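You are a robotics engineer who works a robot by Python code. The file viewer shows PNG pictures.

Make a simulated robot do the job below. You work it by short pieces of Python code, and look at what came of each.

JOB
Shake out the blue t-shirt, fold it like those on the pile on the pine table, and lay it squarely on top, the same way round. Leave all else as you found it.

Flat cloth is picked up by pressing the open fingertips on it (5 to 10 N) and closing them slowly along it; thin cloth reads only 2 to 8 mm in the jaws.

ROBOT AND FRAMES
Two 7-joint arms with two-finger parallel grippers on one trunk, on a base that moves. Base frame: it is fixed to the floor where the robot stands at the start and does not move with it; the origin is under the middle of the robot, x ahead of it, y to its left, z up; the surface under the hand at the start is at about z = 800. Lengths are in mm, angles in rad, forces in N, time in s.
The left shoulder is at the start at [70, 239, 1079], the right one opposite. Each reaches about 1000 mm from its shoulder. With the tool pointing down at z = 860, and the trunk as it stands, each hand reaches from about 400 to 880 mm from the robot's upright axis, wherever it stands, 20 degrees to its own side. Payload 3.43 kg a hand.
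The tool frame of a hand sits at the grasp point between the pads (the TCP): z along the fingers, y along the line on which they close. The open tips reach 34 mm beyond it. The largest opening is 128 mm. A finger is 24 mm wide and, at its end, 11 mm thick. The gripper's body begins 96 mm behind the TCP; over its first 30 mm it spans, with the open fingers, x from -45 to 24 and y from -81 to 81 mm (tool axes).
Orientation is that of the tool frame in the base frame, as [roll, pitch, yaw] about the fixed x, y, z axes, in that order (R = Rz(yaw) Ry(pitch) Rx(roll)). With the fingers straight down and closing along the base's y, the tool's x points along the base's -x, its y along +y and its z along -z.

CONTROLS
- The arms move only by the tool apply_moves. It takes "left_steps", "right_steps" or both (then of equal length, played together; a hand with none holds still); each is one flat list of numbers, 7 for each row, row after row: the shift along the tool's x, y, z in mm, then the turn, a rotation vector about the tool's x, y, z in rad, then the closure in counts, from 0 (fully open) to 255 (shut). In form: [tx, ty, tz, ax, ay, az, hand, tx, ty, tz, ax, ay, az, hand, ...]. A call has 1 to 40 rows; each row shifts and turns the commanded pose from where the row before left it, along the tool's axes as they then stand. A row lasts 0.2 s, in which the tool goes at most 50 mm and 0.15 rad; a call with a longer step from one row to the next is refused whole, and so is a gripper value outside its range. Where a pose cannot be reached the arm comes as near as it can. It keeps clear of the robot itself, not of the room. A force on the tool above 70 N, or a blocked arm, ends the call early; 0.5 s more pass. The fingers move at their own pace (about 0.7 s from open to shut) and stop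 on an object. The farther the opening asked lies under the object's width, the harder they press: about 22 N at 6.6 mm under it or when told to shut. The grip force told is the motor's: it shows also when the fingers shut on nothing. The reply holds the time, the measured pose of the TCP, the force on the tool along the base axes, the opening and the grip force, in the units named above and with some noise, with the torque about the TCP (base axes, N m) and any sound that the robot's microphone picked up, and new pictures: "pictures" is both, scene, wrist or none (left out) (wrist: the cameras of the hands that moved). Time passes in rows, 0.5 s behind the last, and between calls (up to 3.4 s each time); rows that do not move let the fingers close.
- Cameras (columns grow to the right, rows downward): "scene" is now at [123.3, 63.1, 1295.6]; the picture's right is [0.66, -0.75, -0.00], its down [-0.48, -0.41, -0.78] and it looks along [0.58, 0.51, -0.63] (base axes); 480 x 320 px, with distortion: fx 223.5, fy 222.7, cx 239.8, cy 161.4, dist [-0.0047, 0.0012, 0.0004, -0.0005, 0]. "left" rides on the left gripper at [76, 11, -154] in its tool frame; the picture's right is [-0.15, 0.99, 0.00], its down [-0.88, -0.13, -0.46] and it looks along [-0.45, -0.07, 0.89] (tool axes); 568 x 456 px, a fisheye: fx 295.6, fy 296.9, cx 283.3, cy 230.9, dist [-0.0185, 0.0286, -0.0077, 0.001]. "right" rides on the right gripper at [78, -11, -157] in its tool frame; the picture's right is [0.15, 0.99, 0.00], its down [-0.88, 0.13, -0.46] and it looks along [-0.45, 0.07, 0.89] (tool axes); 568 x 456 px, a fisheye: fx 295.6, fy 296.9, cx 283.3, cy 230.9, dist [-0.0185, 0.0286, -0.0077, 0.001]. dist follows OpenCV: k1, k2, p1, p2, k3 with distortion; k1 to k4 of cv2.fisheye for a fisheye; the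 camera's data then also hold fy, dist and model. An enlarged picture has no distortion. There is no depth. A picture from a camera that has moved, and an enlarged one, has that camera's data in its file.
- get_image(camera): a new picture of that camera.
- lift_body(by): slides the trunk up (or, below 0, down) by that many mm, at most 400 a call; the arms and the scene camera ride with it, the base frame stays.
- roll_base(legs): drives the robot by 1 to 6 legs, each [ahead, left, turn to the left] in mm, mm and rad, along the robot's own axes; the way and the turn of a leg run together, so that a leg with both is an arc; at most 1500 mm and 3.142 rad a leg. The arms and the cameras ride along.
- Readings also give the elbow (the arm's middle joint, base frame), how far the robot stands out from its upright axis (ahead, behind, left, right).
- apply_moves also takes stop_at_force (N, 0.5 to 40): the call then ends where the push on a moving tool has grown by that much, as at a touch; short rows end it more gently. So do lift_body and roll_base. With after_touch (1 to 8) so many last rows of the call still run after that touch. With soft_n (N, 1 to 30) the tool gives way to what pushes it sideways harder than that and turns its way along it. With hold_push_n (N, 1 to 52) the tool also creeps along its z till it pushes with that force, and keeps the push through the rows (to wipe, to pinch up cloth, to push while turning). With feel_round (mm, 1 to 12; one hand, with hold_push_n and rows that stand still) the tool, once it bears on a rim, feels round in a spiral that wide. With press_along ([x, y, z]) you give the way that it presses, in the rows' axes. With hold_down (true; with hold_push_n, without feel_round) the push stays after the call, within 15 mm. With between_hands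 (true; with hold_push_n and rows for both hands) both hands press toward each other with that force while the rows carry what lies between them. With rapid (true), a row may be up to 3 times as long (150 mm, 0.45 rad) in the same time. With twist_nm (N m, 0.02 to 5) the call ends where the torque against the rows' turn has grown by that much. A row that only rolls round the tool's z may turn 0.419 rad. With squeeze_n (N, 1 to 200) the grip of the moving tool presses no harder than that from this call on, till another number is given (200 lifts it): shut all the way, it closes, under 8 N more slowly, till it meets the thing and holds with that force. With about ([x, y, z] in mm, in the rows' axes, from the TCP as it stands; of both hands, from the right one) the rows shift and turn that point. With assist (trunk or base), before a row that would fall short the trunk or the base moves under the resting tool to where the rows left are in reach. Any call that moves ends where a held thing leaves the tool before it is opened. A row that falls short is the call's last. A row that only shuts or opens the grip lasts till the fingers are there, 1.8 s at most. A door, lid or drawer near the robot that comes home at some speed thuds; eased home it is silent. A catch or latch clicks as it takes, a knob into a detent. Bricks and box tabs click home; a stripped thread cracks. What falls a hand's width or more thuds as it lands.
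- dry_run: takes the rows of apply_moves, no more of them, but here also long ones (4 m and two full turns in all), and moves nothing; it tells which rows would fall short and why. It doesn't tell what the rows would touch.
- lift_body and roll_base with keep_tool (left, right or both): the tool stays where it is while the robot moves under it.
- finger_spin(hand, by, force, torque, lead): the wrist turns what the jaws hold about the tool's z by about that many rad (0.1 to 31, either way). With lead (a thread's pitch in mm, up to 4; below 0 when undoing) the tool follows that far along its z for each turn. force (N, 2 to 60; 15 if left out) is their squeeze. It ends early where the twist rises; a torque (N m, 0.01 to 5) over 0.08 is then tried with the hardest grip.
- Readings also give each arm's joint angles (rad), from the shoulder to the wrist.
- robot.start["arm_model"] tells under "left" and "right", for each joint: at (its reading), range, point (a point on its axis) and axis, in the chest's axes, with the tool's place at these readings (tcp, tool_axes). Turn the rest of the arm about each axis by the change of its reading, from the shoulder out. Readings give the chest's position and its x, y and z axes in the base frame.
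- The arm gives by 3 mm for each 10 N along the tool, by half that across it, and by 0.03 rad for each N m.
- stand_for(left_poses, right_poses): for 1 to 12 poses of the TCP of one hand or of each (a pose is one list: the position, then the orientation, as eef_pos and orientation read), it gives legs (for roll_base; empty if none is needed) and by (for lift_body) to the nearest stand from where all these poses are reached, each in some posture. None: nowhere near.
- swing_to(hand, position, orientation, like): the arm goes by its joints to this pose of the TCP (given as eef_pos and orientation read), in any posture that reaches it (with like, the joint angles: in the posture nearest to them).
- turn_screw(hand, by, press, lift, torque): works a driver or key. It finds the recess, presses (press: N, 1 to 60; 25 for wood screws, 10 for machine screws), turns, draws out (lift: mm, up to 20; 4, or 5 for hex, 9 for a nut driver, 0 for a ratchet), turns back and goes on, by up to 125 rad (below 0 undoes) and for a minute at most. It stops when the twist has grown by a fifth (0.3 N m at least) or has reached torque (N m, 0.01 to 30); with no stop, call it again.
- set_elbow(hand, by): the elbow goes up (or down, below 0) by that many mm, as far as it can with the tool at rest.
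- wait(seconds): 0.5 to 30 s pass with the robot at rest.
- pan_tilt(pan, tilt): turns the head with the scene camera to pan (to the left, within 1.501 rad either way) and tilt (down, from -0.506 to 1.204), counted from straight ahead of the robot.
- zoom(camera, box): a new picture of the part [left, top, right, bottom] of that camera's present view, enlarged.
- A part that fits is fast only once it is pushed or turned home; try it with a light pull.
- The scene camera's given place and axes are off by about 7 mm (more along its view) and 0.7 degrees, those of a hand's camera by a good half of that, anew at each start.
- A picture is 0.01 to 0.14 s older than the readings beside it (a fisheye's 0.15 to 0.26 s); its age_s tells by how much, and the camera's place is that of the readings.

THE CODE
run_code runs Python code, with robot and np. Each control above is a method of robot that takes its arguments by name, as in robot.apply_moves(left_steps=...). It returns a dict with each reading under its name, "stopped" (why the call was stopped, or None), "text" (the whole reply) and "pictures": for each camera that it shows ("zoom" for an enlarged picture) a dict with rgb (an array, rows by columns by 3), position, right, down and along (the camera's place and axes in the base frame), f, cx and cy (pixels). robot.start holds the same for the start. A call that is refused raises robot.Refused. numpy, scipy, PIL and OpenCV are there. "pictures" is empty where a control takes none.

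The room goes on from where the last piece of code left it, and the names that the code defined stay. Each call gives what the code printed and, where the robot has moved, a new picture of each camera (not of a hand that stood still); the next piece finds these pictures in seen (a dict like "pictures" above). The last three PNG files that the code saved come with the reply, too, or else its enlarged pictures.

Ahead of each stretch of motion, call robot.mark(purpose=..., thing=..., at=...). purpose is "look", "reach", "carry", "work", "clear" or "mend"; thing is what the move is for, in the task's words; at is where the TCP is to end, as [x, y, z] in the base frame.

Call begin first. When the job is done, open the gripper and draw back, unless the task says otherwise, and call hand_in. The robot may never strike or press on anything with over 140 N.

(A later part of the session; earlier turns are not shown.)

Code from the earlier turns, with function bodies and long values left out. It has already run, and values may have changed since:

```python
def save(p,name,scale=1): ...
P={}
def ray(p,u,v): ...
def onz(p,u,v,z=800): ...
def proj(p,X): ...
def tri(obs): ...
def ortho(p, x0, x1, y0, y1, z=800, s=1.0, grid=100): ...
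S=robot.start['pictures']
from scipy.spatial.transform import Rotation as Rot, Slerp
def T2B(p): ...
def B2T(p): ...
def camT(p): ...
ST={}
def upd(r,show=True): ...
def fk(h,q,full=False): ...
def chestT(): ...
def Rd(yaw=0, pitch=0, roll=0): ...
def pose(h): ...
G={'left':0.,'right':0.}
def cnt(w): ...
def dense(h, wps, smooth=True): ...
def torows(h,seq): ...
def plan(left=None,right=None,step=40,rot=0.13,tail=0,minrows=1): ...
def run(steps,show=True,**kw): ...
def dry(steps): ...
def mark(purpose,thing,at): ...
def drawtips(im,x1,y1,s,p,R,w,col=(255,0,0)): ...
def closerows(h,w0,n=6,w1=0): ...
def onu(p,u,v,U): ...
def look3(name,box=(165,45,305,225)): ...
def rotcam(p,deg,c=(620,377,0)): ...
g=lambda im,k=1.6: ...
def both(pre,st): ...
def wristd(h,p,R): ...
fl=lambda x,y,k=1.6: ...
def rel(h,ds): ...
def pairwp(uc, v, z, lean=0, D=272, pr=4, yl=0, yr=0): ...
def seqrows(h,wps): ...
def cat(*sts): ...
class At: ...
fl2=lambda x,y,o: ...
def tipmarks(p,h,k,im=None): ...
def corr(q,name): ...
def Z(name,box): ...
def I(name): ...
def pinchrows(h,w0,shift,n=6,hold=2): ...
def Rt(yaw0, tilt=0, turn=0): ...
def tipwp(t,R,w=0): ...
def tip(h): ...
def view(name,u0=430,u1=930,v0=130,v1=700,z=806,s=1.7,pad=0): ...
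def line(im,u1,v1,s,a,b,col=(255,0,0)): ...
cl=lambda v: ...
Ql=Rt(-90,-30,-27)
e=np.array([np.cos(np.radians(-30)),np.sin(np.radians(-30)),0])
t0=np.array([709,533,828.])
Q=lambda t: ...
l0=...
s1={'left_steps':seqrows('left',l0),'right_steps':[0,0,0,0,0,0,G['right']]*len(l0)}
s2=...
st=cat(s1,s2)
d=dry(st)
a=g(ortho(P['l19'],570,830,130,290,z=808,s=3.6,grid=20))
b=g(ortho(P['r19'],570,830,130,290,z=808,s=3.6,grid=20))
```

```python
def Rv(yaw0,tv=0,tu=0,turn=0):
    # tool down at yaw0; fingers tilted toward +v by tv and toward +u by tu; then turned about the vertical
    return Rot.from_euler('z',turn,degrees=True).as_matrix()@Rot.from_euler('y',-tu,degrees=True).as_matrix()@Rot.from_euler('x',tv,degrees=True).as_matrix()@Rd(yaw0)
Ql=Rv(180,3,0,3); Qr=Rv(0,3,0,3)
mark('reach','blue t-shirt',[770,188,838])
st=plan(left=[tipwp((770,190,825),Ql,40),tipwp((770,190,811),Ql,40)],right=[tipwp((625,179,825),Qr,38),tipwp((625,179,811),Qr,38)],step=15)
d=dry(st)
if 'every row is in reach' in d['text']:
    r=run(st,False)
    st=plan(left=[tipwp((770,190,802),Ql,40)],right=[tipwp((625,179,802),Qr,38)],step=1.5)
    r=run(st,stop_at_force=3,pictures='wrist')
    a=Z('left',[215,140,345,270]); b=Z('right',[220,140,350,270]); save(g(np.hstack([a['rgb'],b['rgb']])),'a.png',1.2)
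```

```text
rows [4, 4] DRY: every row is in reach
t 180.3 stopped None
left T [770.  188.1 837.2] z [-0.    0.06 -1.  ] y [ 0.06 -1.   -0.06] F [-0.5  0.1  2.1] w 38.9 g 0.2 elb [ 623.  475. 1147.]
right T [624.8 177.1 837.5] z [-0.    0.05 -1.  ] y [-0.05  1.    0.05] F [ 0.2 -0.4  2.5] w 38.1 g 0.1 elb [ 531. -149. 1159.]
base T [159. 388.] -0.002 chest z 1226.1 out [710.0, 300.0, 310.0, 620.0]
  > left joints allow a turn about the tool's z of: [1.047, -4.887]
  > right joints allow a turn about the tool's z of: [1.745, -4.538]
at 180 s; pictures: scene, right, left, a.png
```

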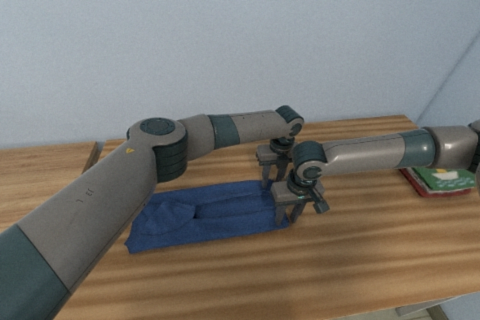

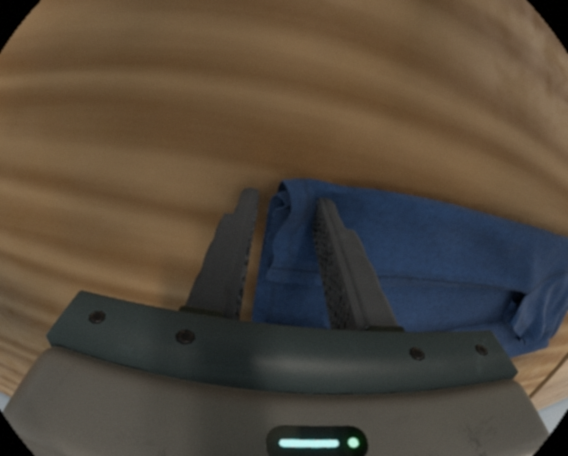

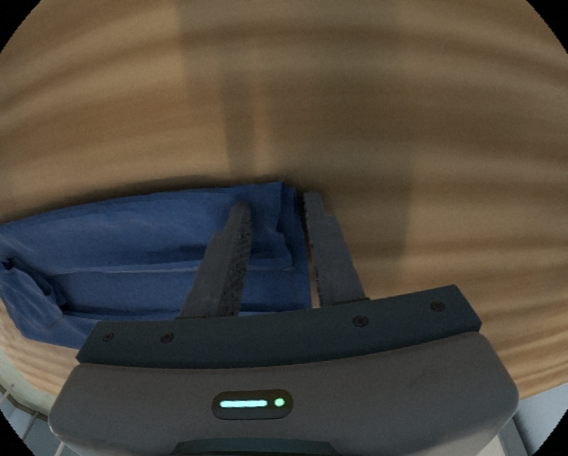

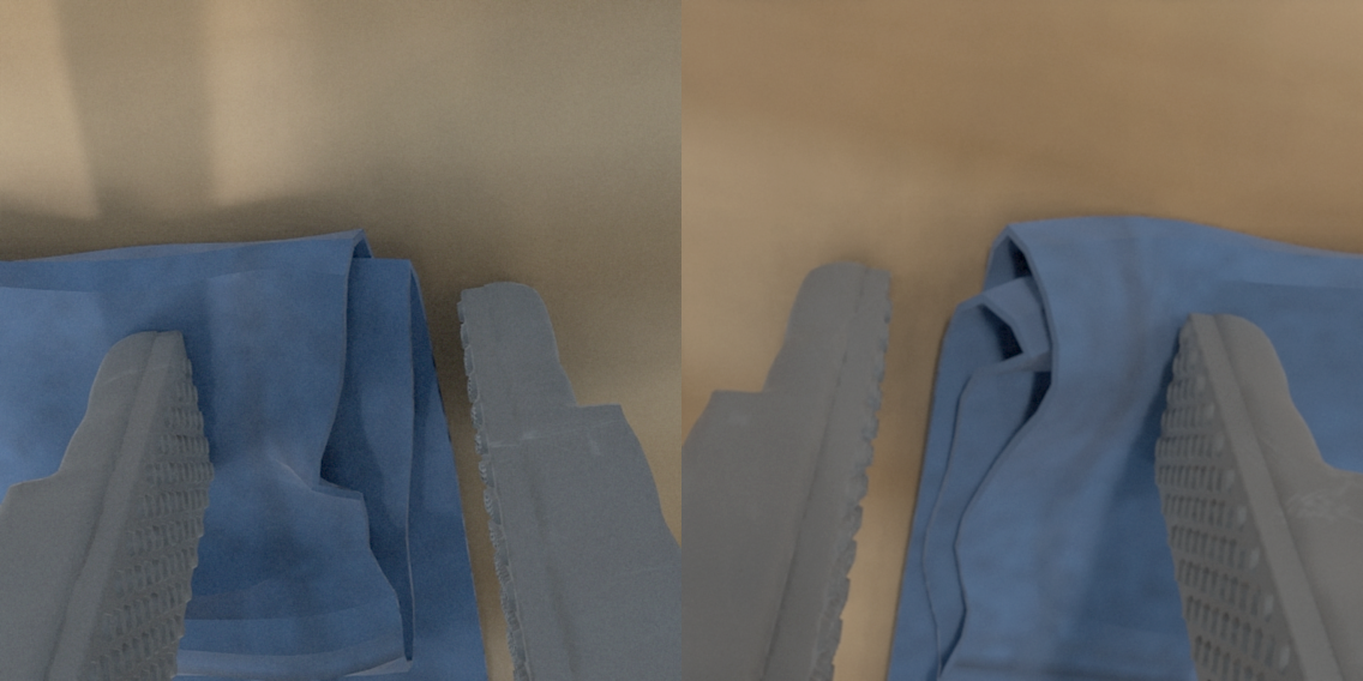

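```python
mark('reach','blue t-shirt',[770,200,837])
r=run({'left_steps':pinchrows('left',39,[-0.6,12,0],6,2),'right_steps':pinchrows('right',38,[-0.6,12,0],6,2)},hold_push_n=5,pictures='wrist')
a=Z('left',[215,140,345,270]); b=Z('right',[220,140,350,270]); save(g(np.hstack([a['rgb'],b['rgb']])),'a.png',1.2)
tl,tr=tip('left'),tip('right'); print(tl,tr)
arc=[(5,25),(40,85),(110,140),(200,165),(290,150),(352,105),(388,56),(396,30)]
tv=[3,2,-2,-8,-14,-20,-24,-25]
L=[];Rr_=[]
for (s,h),t in zip(arc,tv):
    f=s/396
    L.append(tipwp((tl[0]+(749-tl[0])*f,tl[1]+(600-tl[1])*f,802+h),Rv(180,t,0,3)))
    Rr_.append(tipwp((tr[0]+(604-tr[0])*f,tr[1]+(594-tr[1])*f,802+h),Rv(0,t,10*f,3)))
st=plan(left=L,right=Rr_,step=26,rot=0.1); d=dry(st)
```

```text
t 182.1 stopped None
left T [769.3 199.2 837.5] z [-0.    0.05 -1.  ] y [ 0.06 -1.   -0.05] F [-0.1 -2.   5.3] w 6.4 g 7.8 elb [ 629.  489. 1147.]
right T [624.5 188.1 837.7] z [-0.    0.05 -1.  ] y [-0.05  1.    0.05] F [ 0.  -2.1  5.5] w 3.5 g 21.8 elb [ 539. -140. 1157.]
base T [159. 388.] -0.002 chest z 1226.1 out [710.0, 300.0, 310.0, 610.0]
  > left joints allow a turn about the tool's z of: [1.047, -4.887]
  > right joints allow a turn about the tool's z of: [1.745, -4.538]
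[769.22691566 201.00891354 803.5507214 ] [624.3443186  189.88869341 803.74707885]
rows [22, 22] DRY: right hand would fall short: row 21, 22 (row 21: the arm would meet the robot's body; short by 19.0 mm and 0.017 rad; no clear posture reaches the last pose from here; it does with the base 71.0 mm ahead and 71.0 to the left and the trunk moved by 150.0; it does with the tool turned by [0.244, 0.052, 0.052] rad about the base axes; with assist the robot looks for a place from which the rows are in reach)
at 182 s; pictures: scene, right, left, a.png
```

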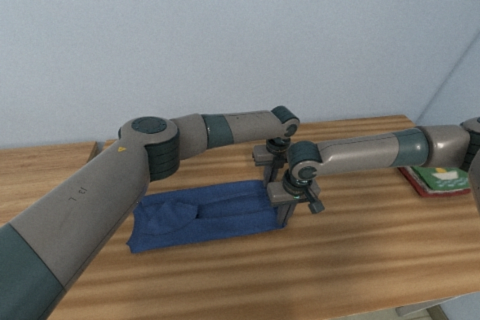

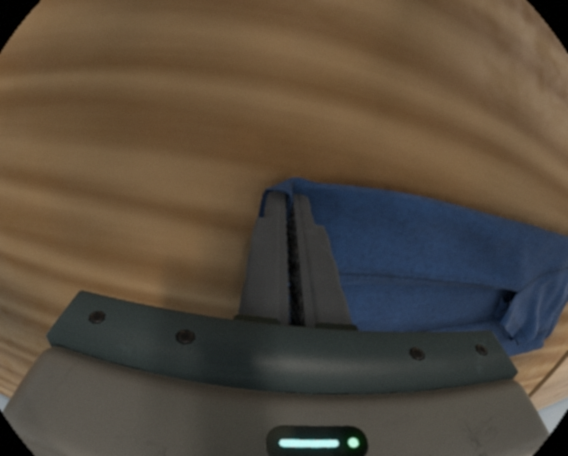

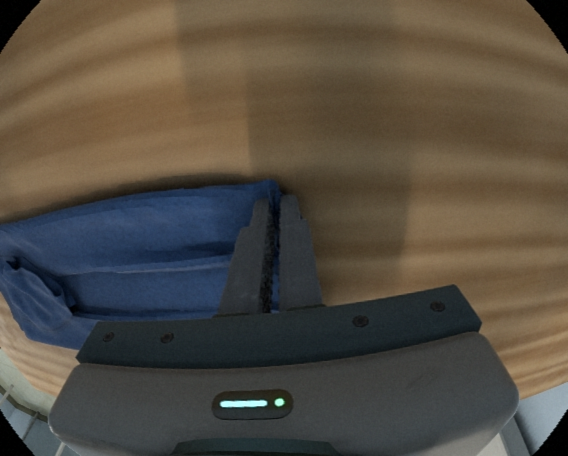

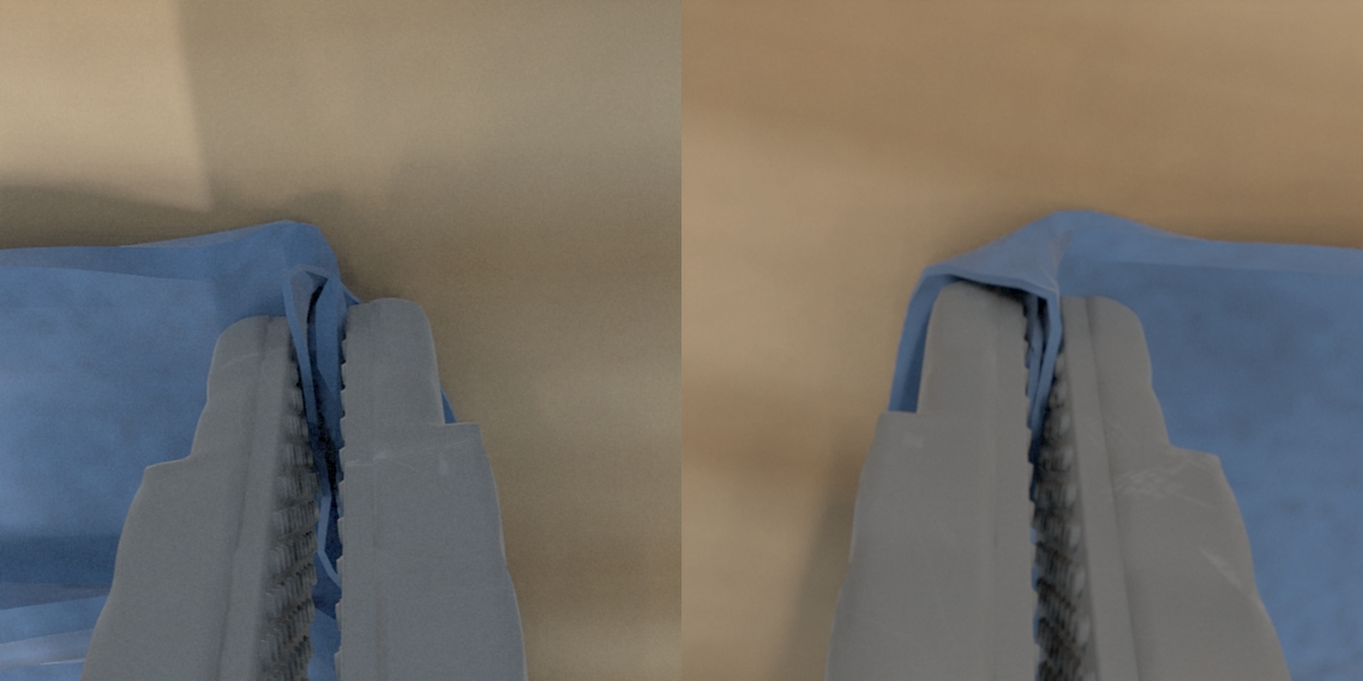

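```python
L=[];Rr_=[]
for (s,h),t in zip([(5,25),(40,88),(110,148)],[3,1,-4]):
    f=s/396
    L.append(tipwp((tl[0]+(749-tl[0])*f,tl[1]+(600-tl[1])*f,802+h),Rv(180,t,0,3)))
    Rr_.append(tipwp((tr[0]+(604-tr[0])*f,tr[1]+(594-tr[1])*f,802+h),Rv(0,t,0,3)))
st=plan(left=L,right=Rr_,step=22,rot=0.1); d=dry(st)
if 'every row is in reach' in d['text']:
    mark('work','blue t-shirt',L[-1][0])
    r=run(st,pictures='both')
    save(g(Z('scene',[110,110,350,270])['rgb']),'a.png',2)
```

```text
rows [9, 9] DRY: every row is in reach
t 184.9 stopped None
left T [763.7 315.4 982.5] z [ 0.   -0.07 -1.  ] y [ 0.05 -1.    0.07] F [-0.5 -0.4  0.1] w 5.0 g 4.2 elb [ 659.  655. 1226.]
right T [617.8 305.  983.2] z [ 0.01 -0.07 -1.  ] y [-0.05  1.   -0.07] F [ 0.8 -1.1 -0.5] w 3.5 g 22.2 elb [ 626.  -14. 1244.]
base T [159. 388.] -0.002 chest z 1226.2 out [700.0, 300.0, 330.0, 470.0]
  > left joints allow a turn about the tool's z of: [1.222, -4.712]
  > right joints allow a turn about the tool's z of: [1.222, -4.538]
at 185 s; pictures: scene, right, left, a.png
```

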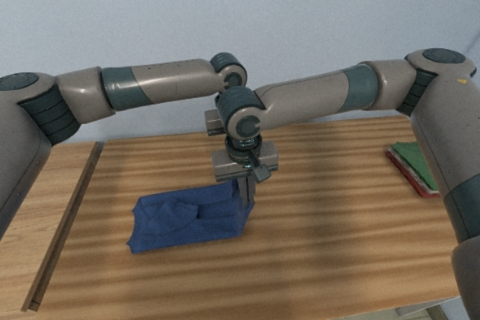

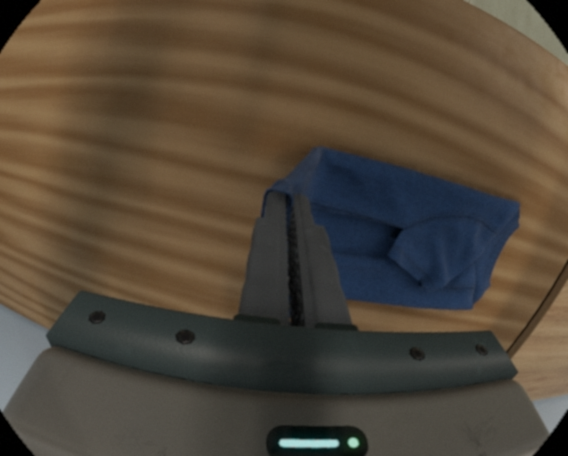

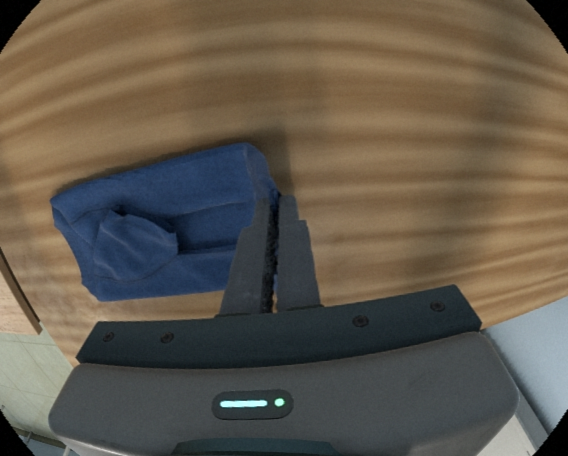

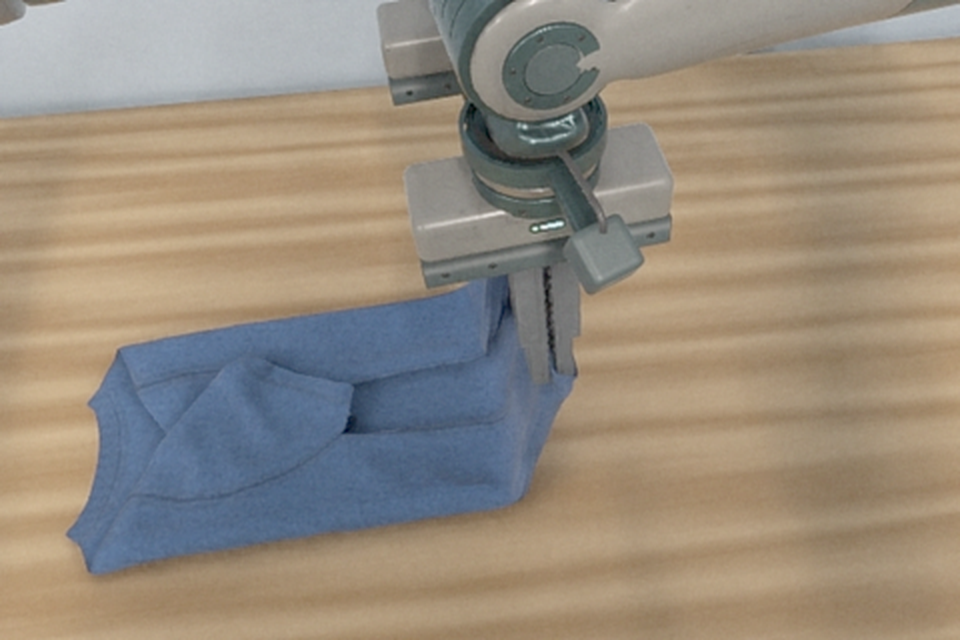

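```python
mark('work','blue t-shirt',[755,490,983])
r=upd(robot.roll_base(legs=[[-9,175,0]]))
L=[];Rr_=[]
for (s,h),t in zip([(330,124),(368,88),(390,50),(394,32)],[-12,-19,-24,-25]):
    f=s/396
    L.append(tipwp((tl[0]+(749-tl[0])*f,tl[1]+(600-tl[1])*f,802+h),Rv(180,t,0,3)))
    Rr_.append(tipwp((tr[0]+(604-tr[0])*f,tr[1]+(594-tr[1])*f,802+h),Rv(0,t,0,3)))
print(tip('left'),tip('right'))
st=plan(left=L,right=Rr_,step=20,rot=0.1); d=dry(st)
if 'every row is in reach' in d['text']:
    mark('work','blue t-shirt',L[-1][0])
    r=run(st,pictures='both')
    P['l20']=I('left'); P['r20']=I('right')
    save(np.hstack([g(ortho(P[k],560,830,360,700,z=815,s=2.2,grid=20)) for k in ('l20','r20')]),'b.png')
    im=view('f7',520,860,340,720,z=815,s=2.2); save(im,'a.png'); save(g(P['f7']['rgb']),'c.png',2)
```

```text
t 187.3 stopped None
left T [754.4 496.5 983. ] z [ 0.   -0.07 -1.  ] y [ 0.05 -1.    0.07] F [-1.2 -0.8  0. ] w 5.0 g 3.8 elb [ 650.  836. 1226.]
right T [609.1 486.5 982.9] z [ 0.01 -0.07 -1.  ] y [-0.05  1.   -0.07] F [ 0.2 -0.8 -0.1] w 3.5 g 22.1 elb [ 618.  166. 1244.]
base T [153. 570.] -0.003 chest z 1226.2 out [700.0, 300.0, 330.0, 470.0]
[754.48641421 494.17999315 949.08236795] [609.33821965 484.01311953 948.99209621]
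rows [9, 9] DRY: every row is in reach
t 190.5 stopped None
left T [748.2 611.6 864.6] z [ 0.02 -0.42 -0.91] y [ 0.05 -0.91  0.42] F [-1.  -0.7  0.9] w 5.0 g 4.2 elb [ 584. 1009. 1117.]
right T [603.2 605.7 865.1] z [ 0.02 -0.42 -0.91] y [-0.05  0.91 -0.42] F [-0.4 -1.1  0.2] w 3.5 g 22.5 elb [ 644.  384. 1178.]
base T [153. 570.] -0.003 chest z 1226.2 out [690.0, 300.0, 510.0, 300.0]
  > left joints allow a turn about the tool's z of: [1.047, -5.061]
  > right joints allow a turn about the tool's z of: [1.222, -4.712]
at 191 s; pictures: scene, right, left, b.png, a.png, c.png
```

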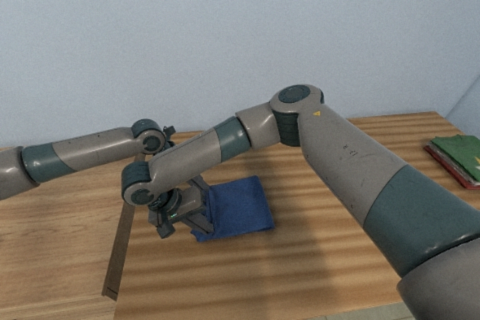

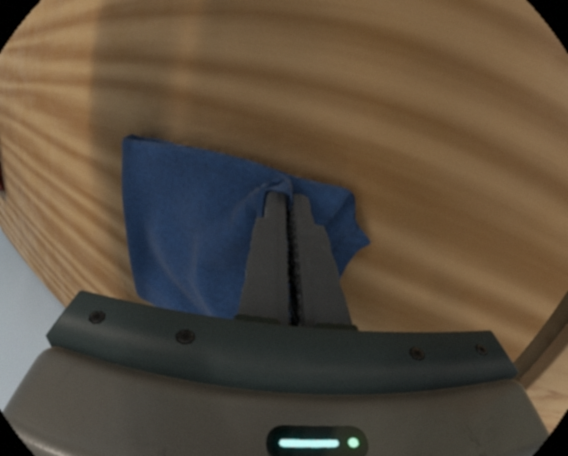

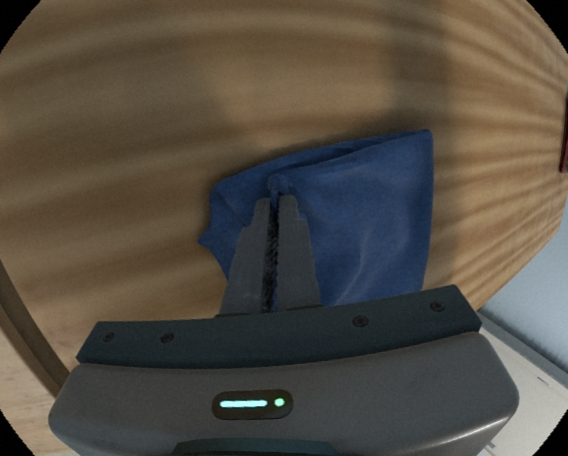

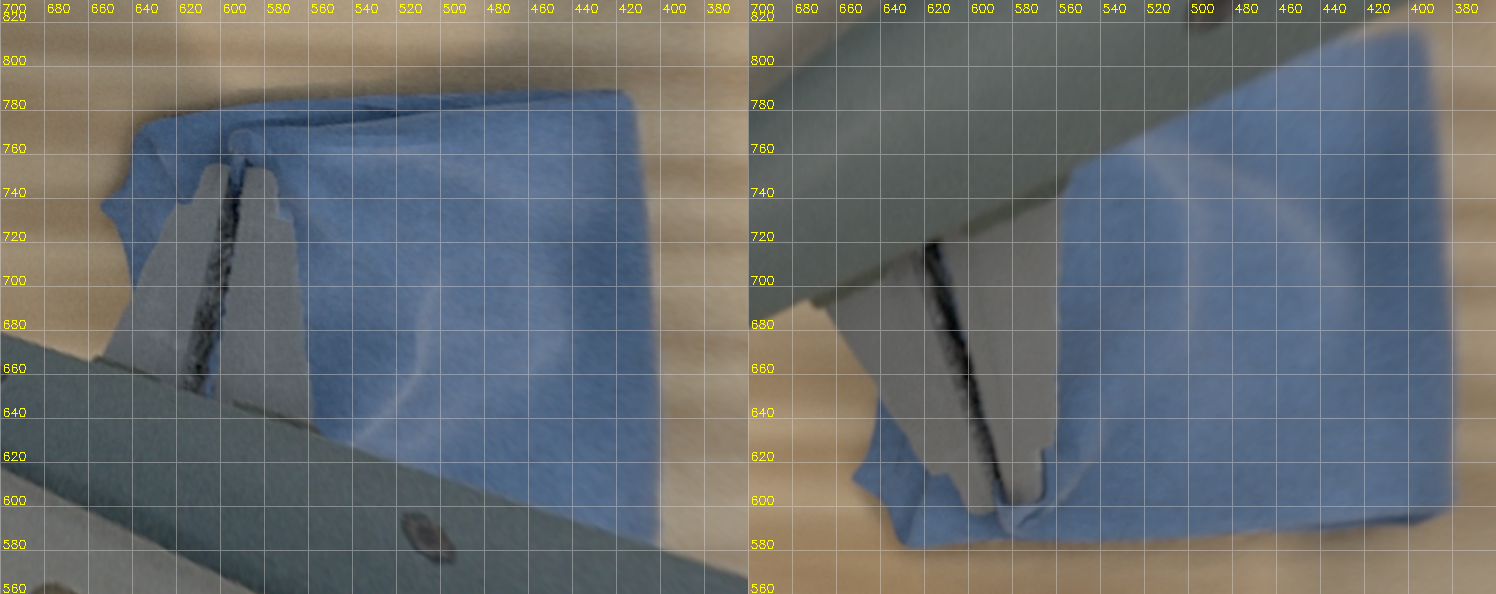

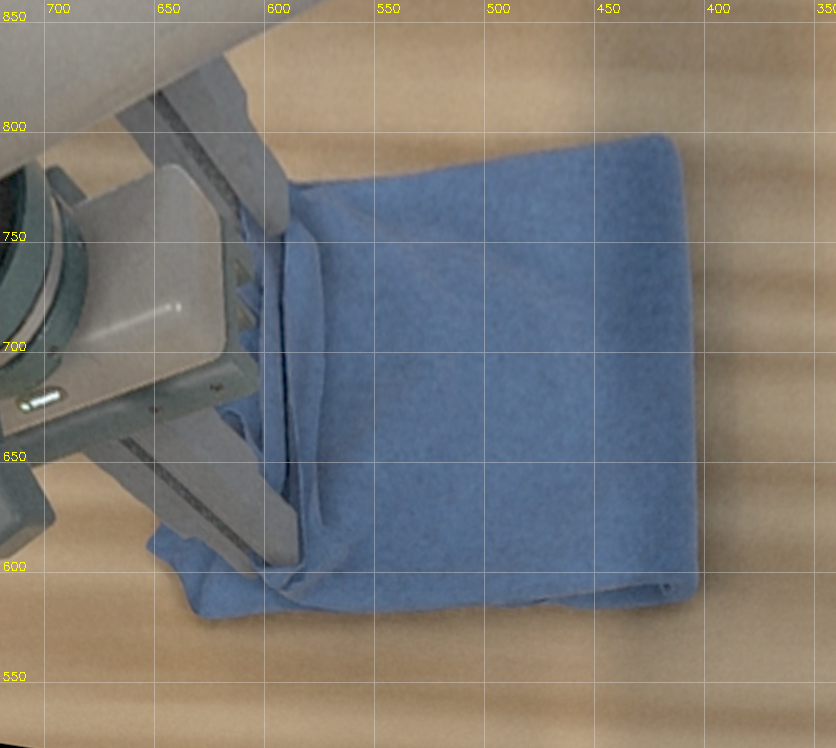

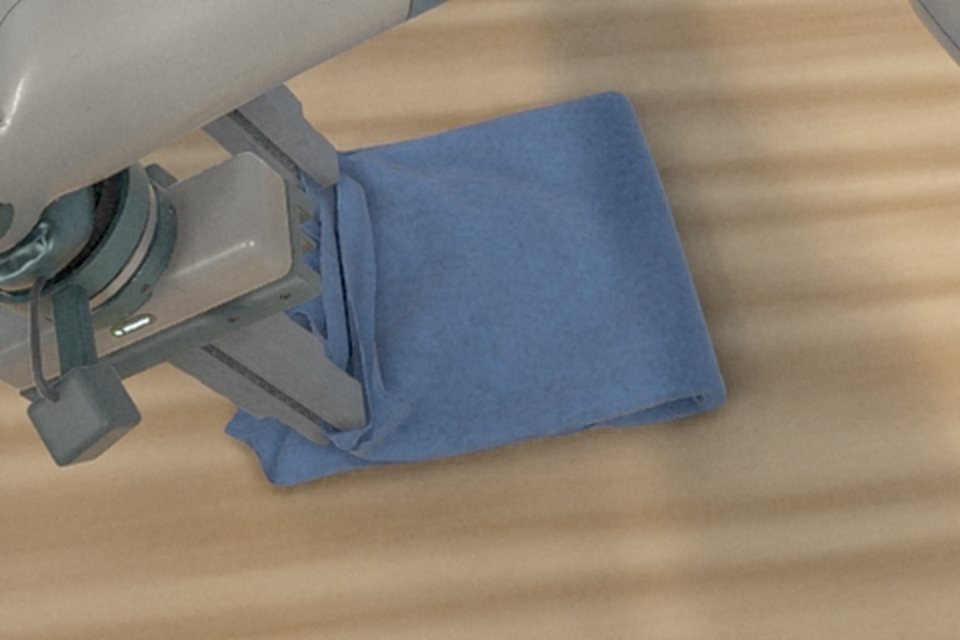

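```python
def rel_seq(u,v,yaw):
    Q=lambda t:Rv(yaw,t,0,3)
    return [tipwp((u,v+3,829),Q(-25)),tipwp((u,v+4,826),Q(-25)),tipwp((u,v+5,827),Q(-25),13),tipwp((u,v+9,828),Q(-24),19),tipwp((u,v+18,827),Q(-22),19),tipwp((u-1,v+30,825),Q(-19),19),tipwp((u-1,v+42,824),Q(-16),19),tipwp((u-2,v+54,826),Q(-14),19),tipwp((u-2,v+62,842),Q(-12),24),tipwp((u-2,v+56,865),Q(-10),34),tipwp((u-2,v+42,875),Q(-8),44)]
l0=rel_seq(753,598,180); r0=rel_seq(605,592,0)
st={'left_steps':seqrows('left',l0),'right_steps':seqrows('right',r0)}; d=dry(st)
if 'every row is in reach' in d['text']:
    mark('clear','blue t-shirt',l0[-1][0])
    r=run(st,pictures='both')
    P['l21']=Z('left',[180,90,470,330]); P['r21']=Z('right',[100,90,400,330])
    save(np.hstack([g(ortho(P[k],560,820,380,700,z=815,s=2.6,grid=20)) for k in ('l21','r21')]),'b.png')
    im=view('f8',520,860,340,720,z=815,s=2.2); save(g(P['f8']['rgb']),'c.png',2)
    save(g(np.hstack([P['l21']['rgb'],P['r21']['rgb']])),'a.png',1.4)
```

```text
rows [11, 11] DRY: every row is in reach
t 193.6 stopped None
left T [750.6 644.5 909. ] z [ 0.01 -0.14 -0.99] y [ 0.06 -0.99  0.14] F [-0.6 -0.2 -0.4] w 44.0 g 0.1 elb [ 610.  985. 1175.]
right T [602.1 638.5 908.7] z [ 0.01 -0.14 -0.99] y [-0.05  0.99 -0.14] F [-0.1  0.1  0.2] w 44.0 g 0.1 elb [ 648.  340. 1194.]
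base T [153. 570.] -0.003 chest z 1226.5 out [700.0, 300.0, 490.0, 310.0]
  > left joints allow a turn about the tool's z of: [1.047, -4.887]
  > right joints allow a turn about the tool's z of: [1.222, -4.712]
at 194 s; pictures: scene, right, left, b.png, c.png, a.png
```

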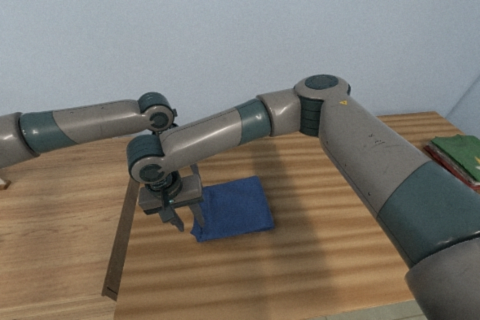

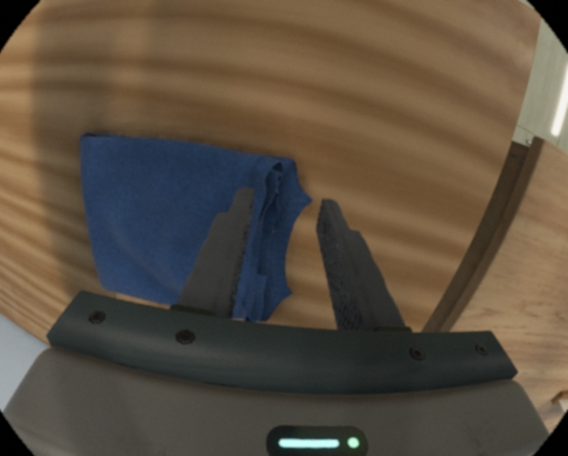

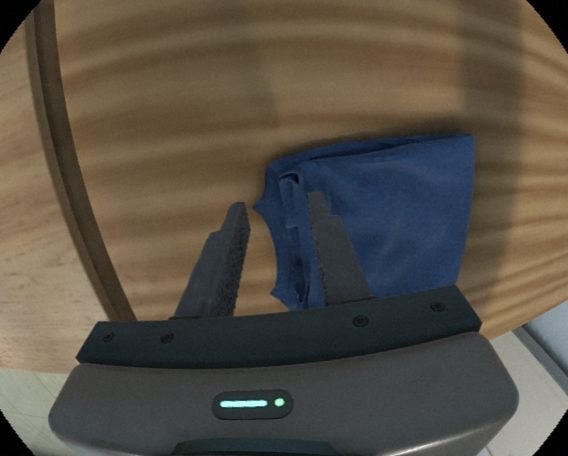

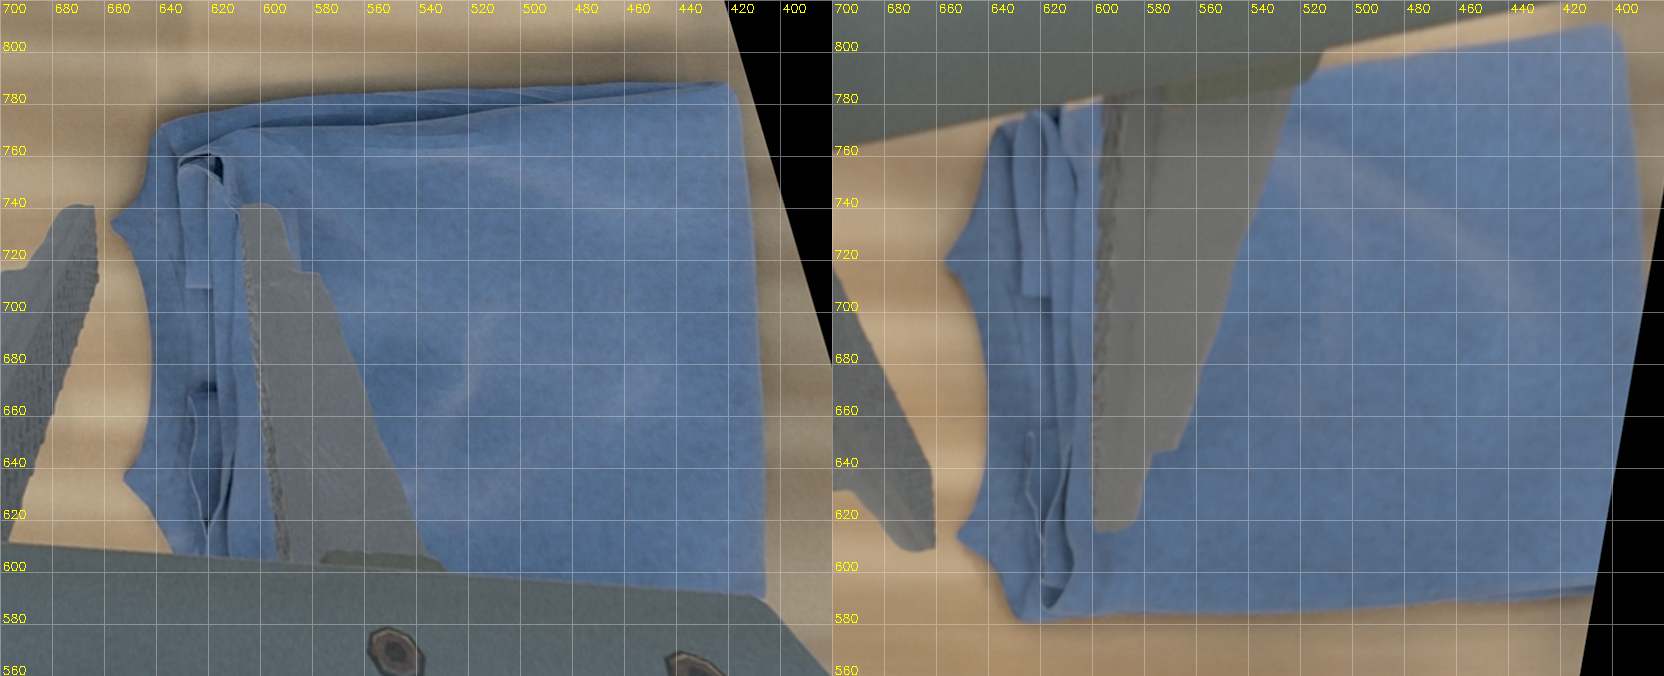

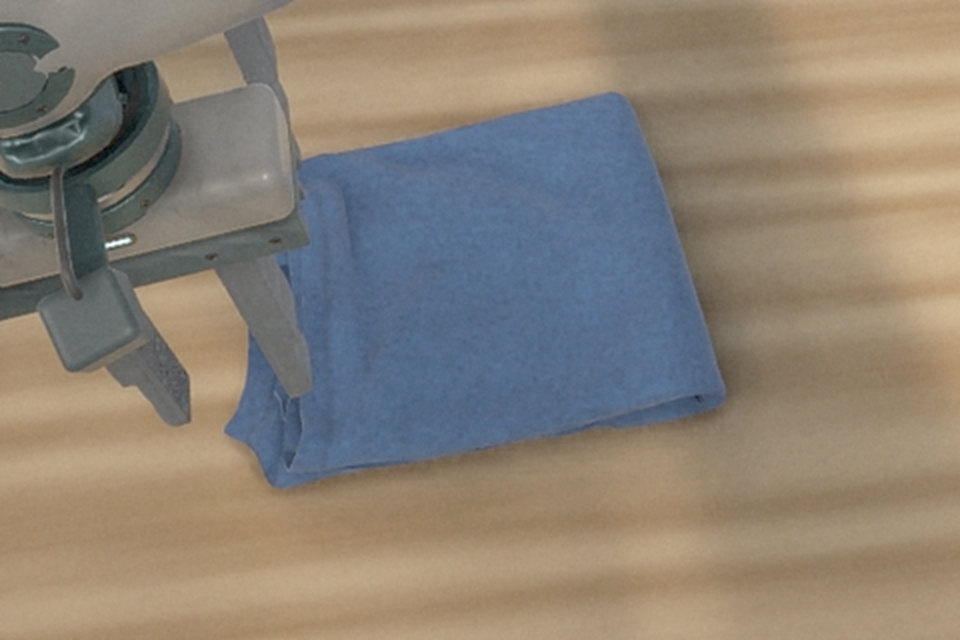

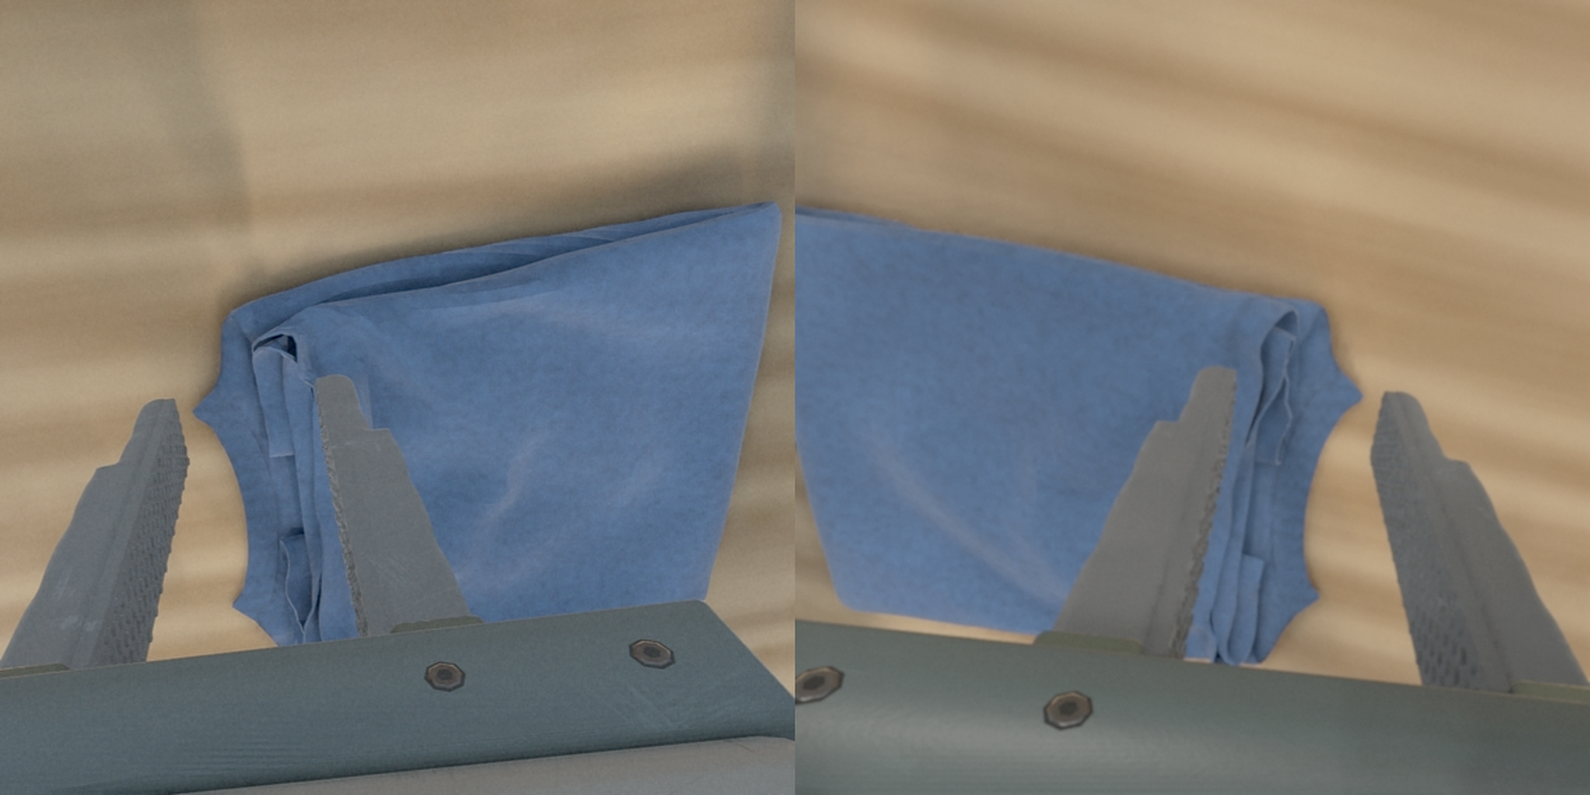

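```python
sr=camT(S['right']); sl=camT(S['left']); sc=camT(P['c'])
print('wall foot',onz(sr,134,130,0).round(),onz(sr,126,20,0).round(),onz(sl,78,186,0).round(),onz(sl,34,70,0).round())
print('base outline',[onz(sr,u,v,150).round() for u,v in ((240,84),(305,92),(365,55),(198,33))])
print('leg foot',onz(sr,166,133,0).round(),'leg top',onz(sc,632/2,505/2,760).round())
o,d_=ray(sc,503/2,150/2); print('corner ray at u=1140/1180',o+d_*(1140-o[0])/d_[0],o+d_*(1180-o[0])/d_[0])
r=upd(robot.pan_tilt(pan=-0.95,tilt=0.75),False); P['s22']=corr(camT(r['pictures']['scene']),'scene'); save(g(P['s22']['rgb']),'a.png',2)
def armpts(h):
    c,Rc=chestT(); return (c+fk(h,ST[h+'_joint angles'],True)[2]@Rc.T).round()
print(armpts('left')); print(armpts('right'))
```

```text
wall foot [ 389. -690.    0.] [-121. -686.    0.] [ 383. -685.    0.] [-267. -670.    0.]
base outline [array([ 250., -171.,  150.]), array([288.,  57., 150.]), array([143., 274., 150.]), array([  42., -316.,  150.])]
leg foot [ 422. -532.    0.] leg top [ 375. -443.  760.]
corner ray at u=1140/1180 [1140.         -706.12832927 1088.35116193] [1180.         -732.09180938 1079.59339585]
[[ 224.  731. 1227.]
 [ 224.  807. 1227.]
 [ 335.  869. 1212.]
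 [ 611.  985. 1175.]
 [ 675.  893. 1162.]
 [ 746.  676. 1145.]
 [ 747.  668. 1090.]]
[[ 223.  405. 1227.]
 [ 223.  328. 1227.]
 [ 351.  322. 1218.]
 [ 651.  341. 1193.]
 [ 655.  452. 1175.]
 [ 596.  671. 1144.]
 [ 597.  663. 1089.]]
at 195 s; pictures: scene, a.png
```

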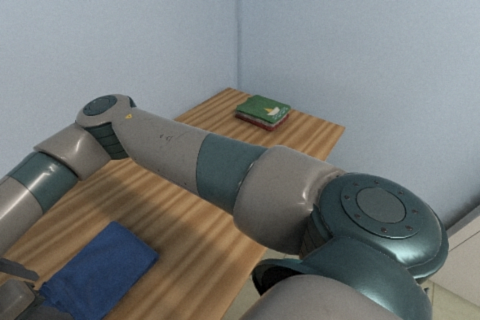

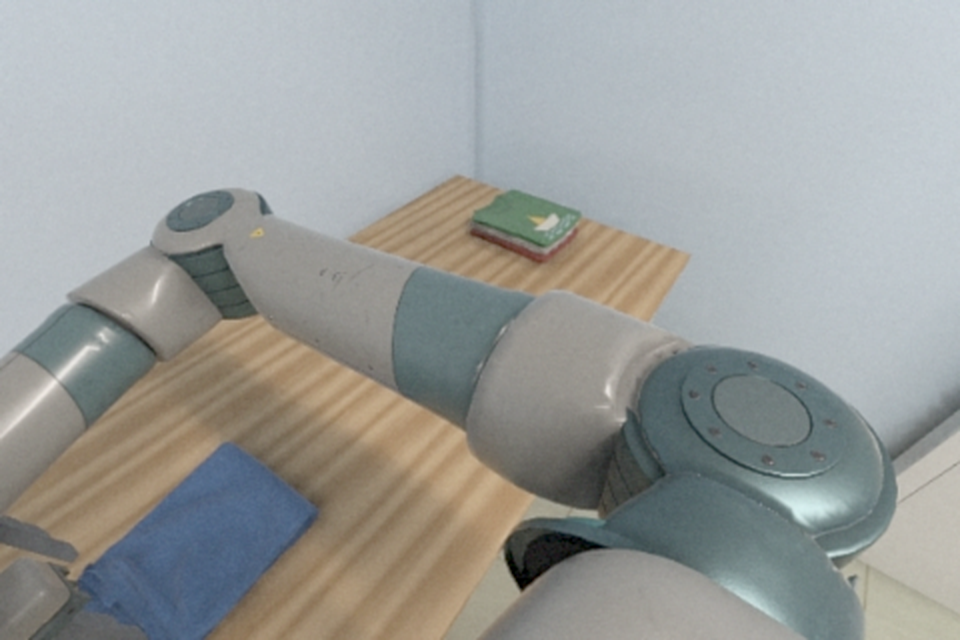

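```python
Ql=Rv(180,-8,0,3); Qr=Rv(0,-8,0,3)
mark('reach','blue t-shirt',[755,630,839])
st=plan(left=[tipwp((755,626,840),Ql,48),tipwp((755,625,814),Ql,48)],right=[tipwp((599,621,840),Qr,48),tipwp((599,620,814),Qr,48)],step=18)
d=dry(st)
if 'every row is in reach' in d['text']:
    r=run(st,False)
    st=plan(left=[tipwp((755,625,803),Ql,48)],right=[tipwp((599,620,803),Qr,48)],step=1.5)
    r=run(st,stop_at_force=3,pictures='wrist'); print(tip('left'),tip('right'))
    a=Z('left',[205,135,355,285]); b=Z('right',[210,130,360,280]); save(g(np.hstack([a['rgb'],b['rgb']])),'a.png',1.3)
```

```text
rows [4, 4] DRY: every row is in reach
t 199.0 stopped stopped in row 8 (right hand): the force on the tool changed by as much as was asked; the commanded pose now lies on the row's line, as far along as the tool got
left T [755.3 629.8 839.1] z [ 0.   -0.14 -0.99] y [ 0.05 -0.99  0.14] F [-0.2 -0.4  2.1] w 47.0 g 0.0 elb [ 610.  965. 1132.]
right T [599.  624.9 839. ] z [ 0.01 -0.14 -0.99] y [-0.05  0.99 -0.14] F [ 0.2 -1.3  2.7] w 47.0 g 0.5 elb [ 644.  331. 1151.]
base T [153. 570.] -0.003 chest z 1225.7 out [700.0, 300.0, 470.0, 310.0]
  > left joints allow a turn about the tool's z of: [1.047, -5.236]
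  > right joints allow a turn about the tool's z of: [1.396, -4.712]
  > stopped in row 8 (right hand): the force on the tool changed by as much as was asked; the commanded pose now lies on the row's line, as far along as the tool got
[755.44623436 624.92431162 805.44998589] [599.20323823 620.12026547 805.34032244]
at 199 s; pictures: scene, right, left, a.png
```

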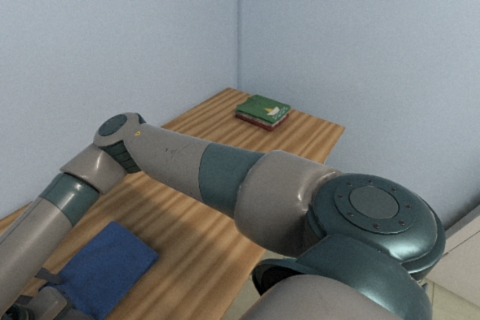

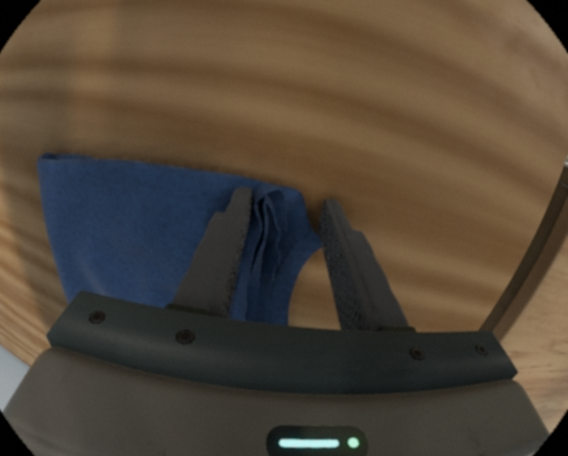

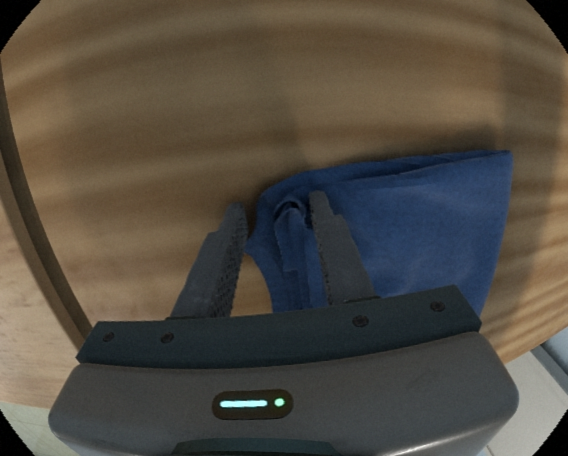

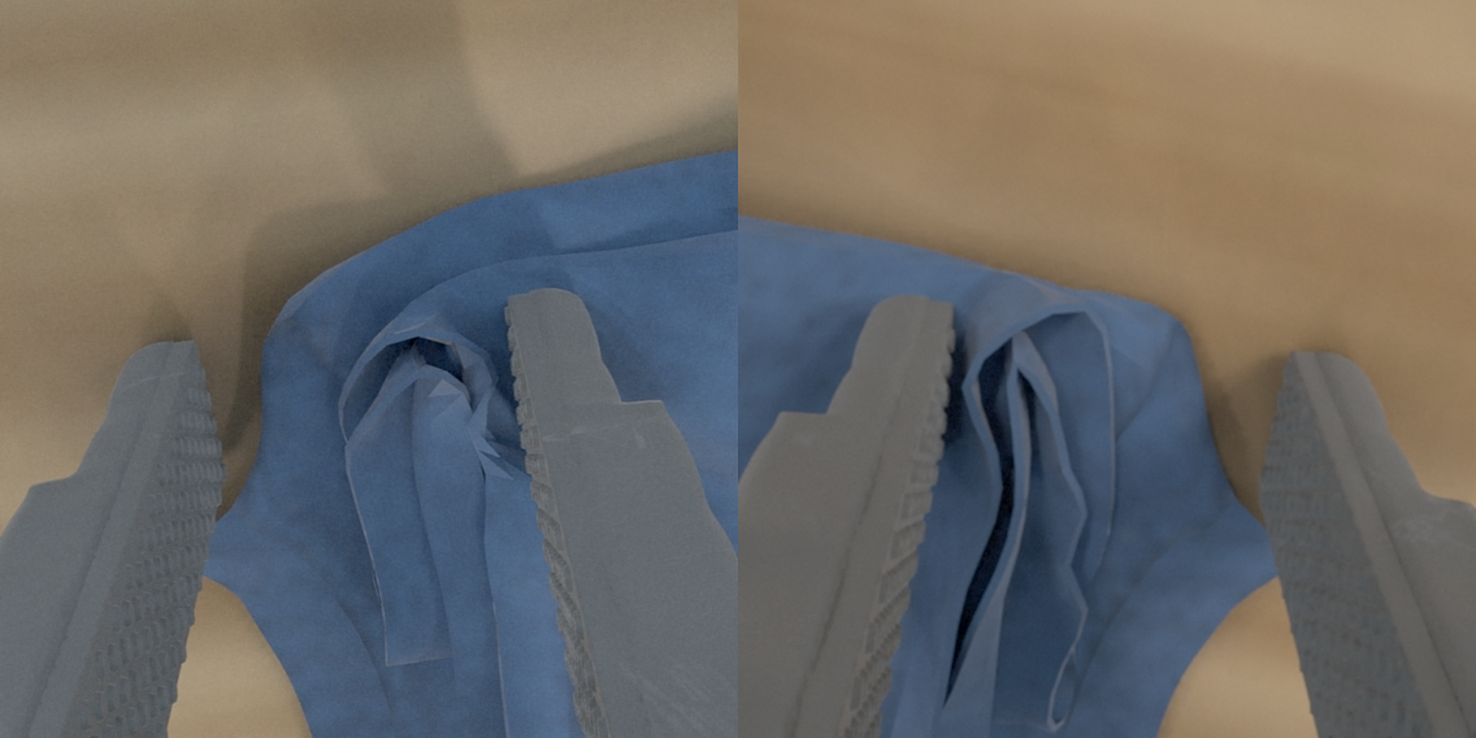

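```python
mark('reach','blue t-shirt',[756,612,839])
r=run({'left_steps':pinchrows('left',47,[1,-19,0],8,2),'right_steps':pinchrows('right',47,[1,-19,0],8,2)},hold_push_n=7,pictures='wrist')
a=Z('left',[205,135,355,285]); b=Z('right',[210,130,360,280]); save(g(np.hstack([a['rgb'],b['rgb']])),'a.png',1.3)
tl,tr=tip('left'),tip('right'); print(tl,tr)
```

```text
t 201.2 stopped None
left T [755.9 611.7 841.2] z [ 0.01 -0.14 -0.99] y [ 0.05 -0.99  0.14] F [-0.7  1.7  6.5] w 8.2 g 13.0 elb [ 616.  949. 1131.]
right T [600.  607.7 841.7] z [ 0.01 -0.13 -0.99] y [-0.05  0.99 -0.13] F [0.1 1.8 7.6] w 7.8 g 11.4 elb [ 643.  312. 1152.]
base T [153. 570.] -0.003 chest z 1225.7 out [700.0, 300.0, 450.0, 330.0]
  > left joints allow a turn about the tool's z of: [1.047, -5.236]
  > right joints allow a turn about the tool's z of: [1.396, -4.712]
[756.1178036  606.92246937 807.54025512] [600.34994596 603.21303917 807.99885746]
at 201 s; pictures: scene, right, left, a.png
```

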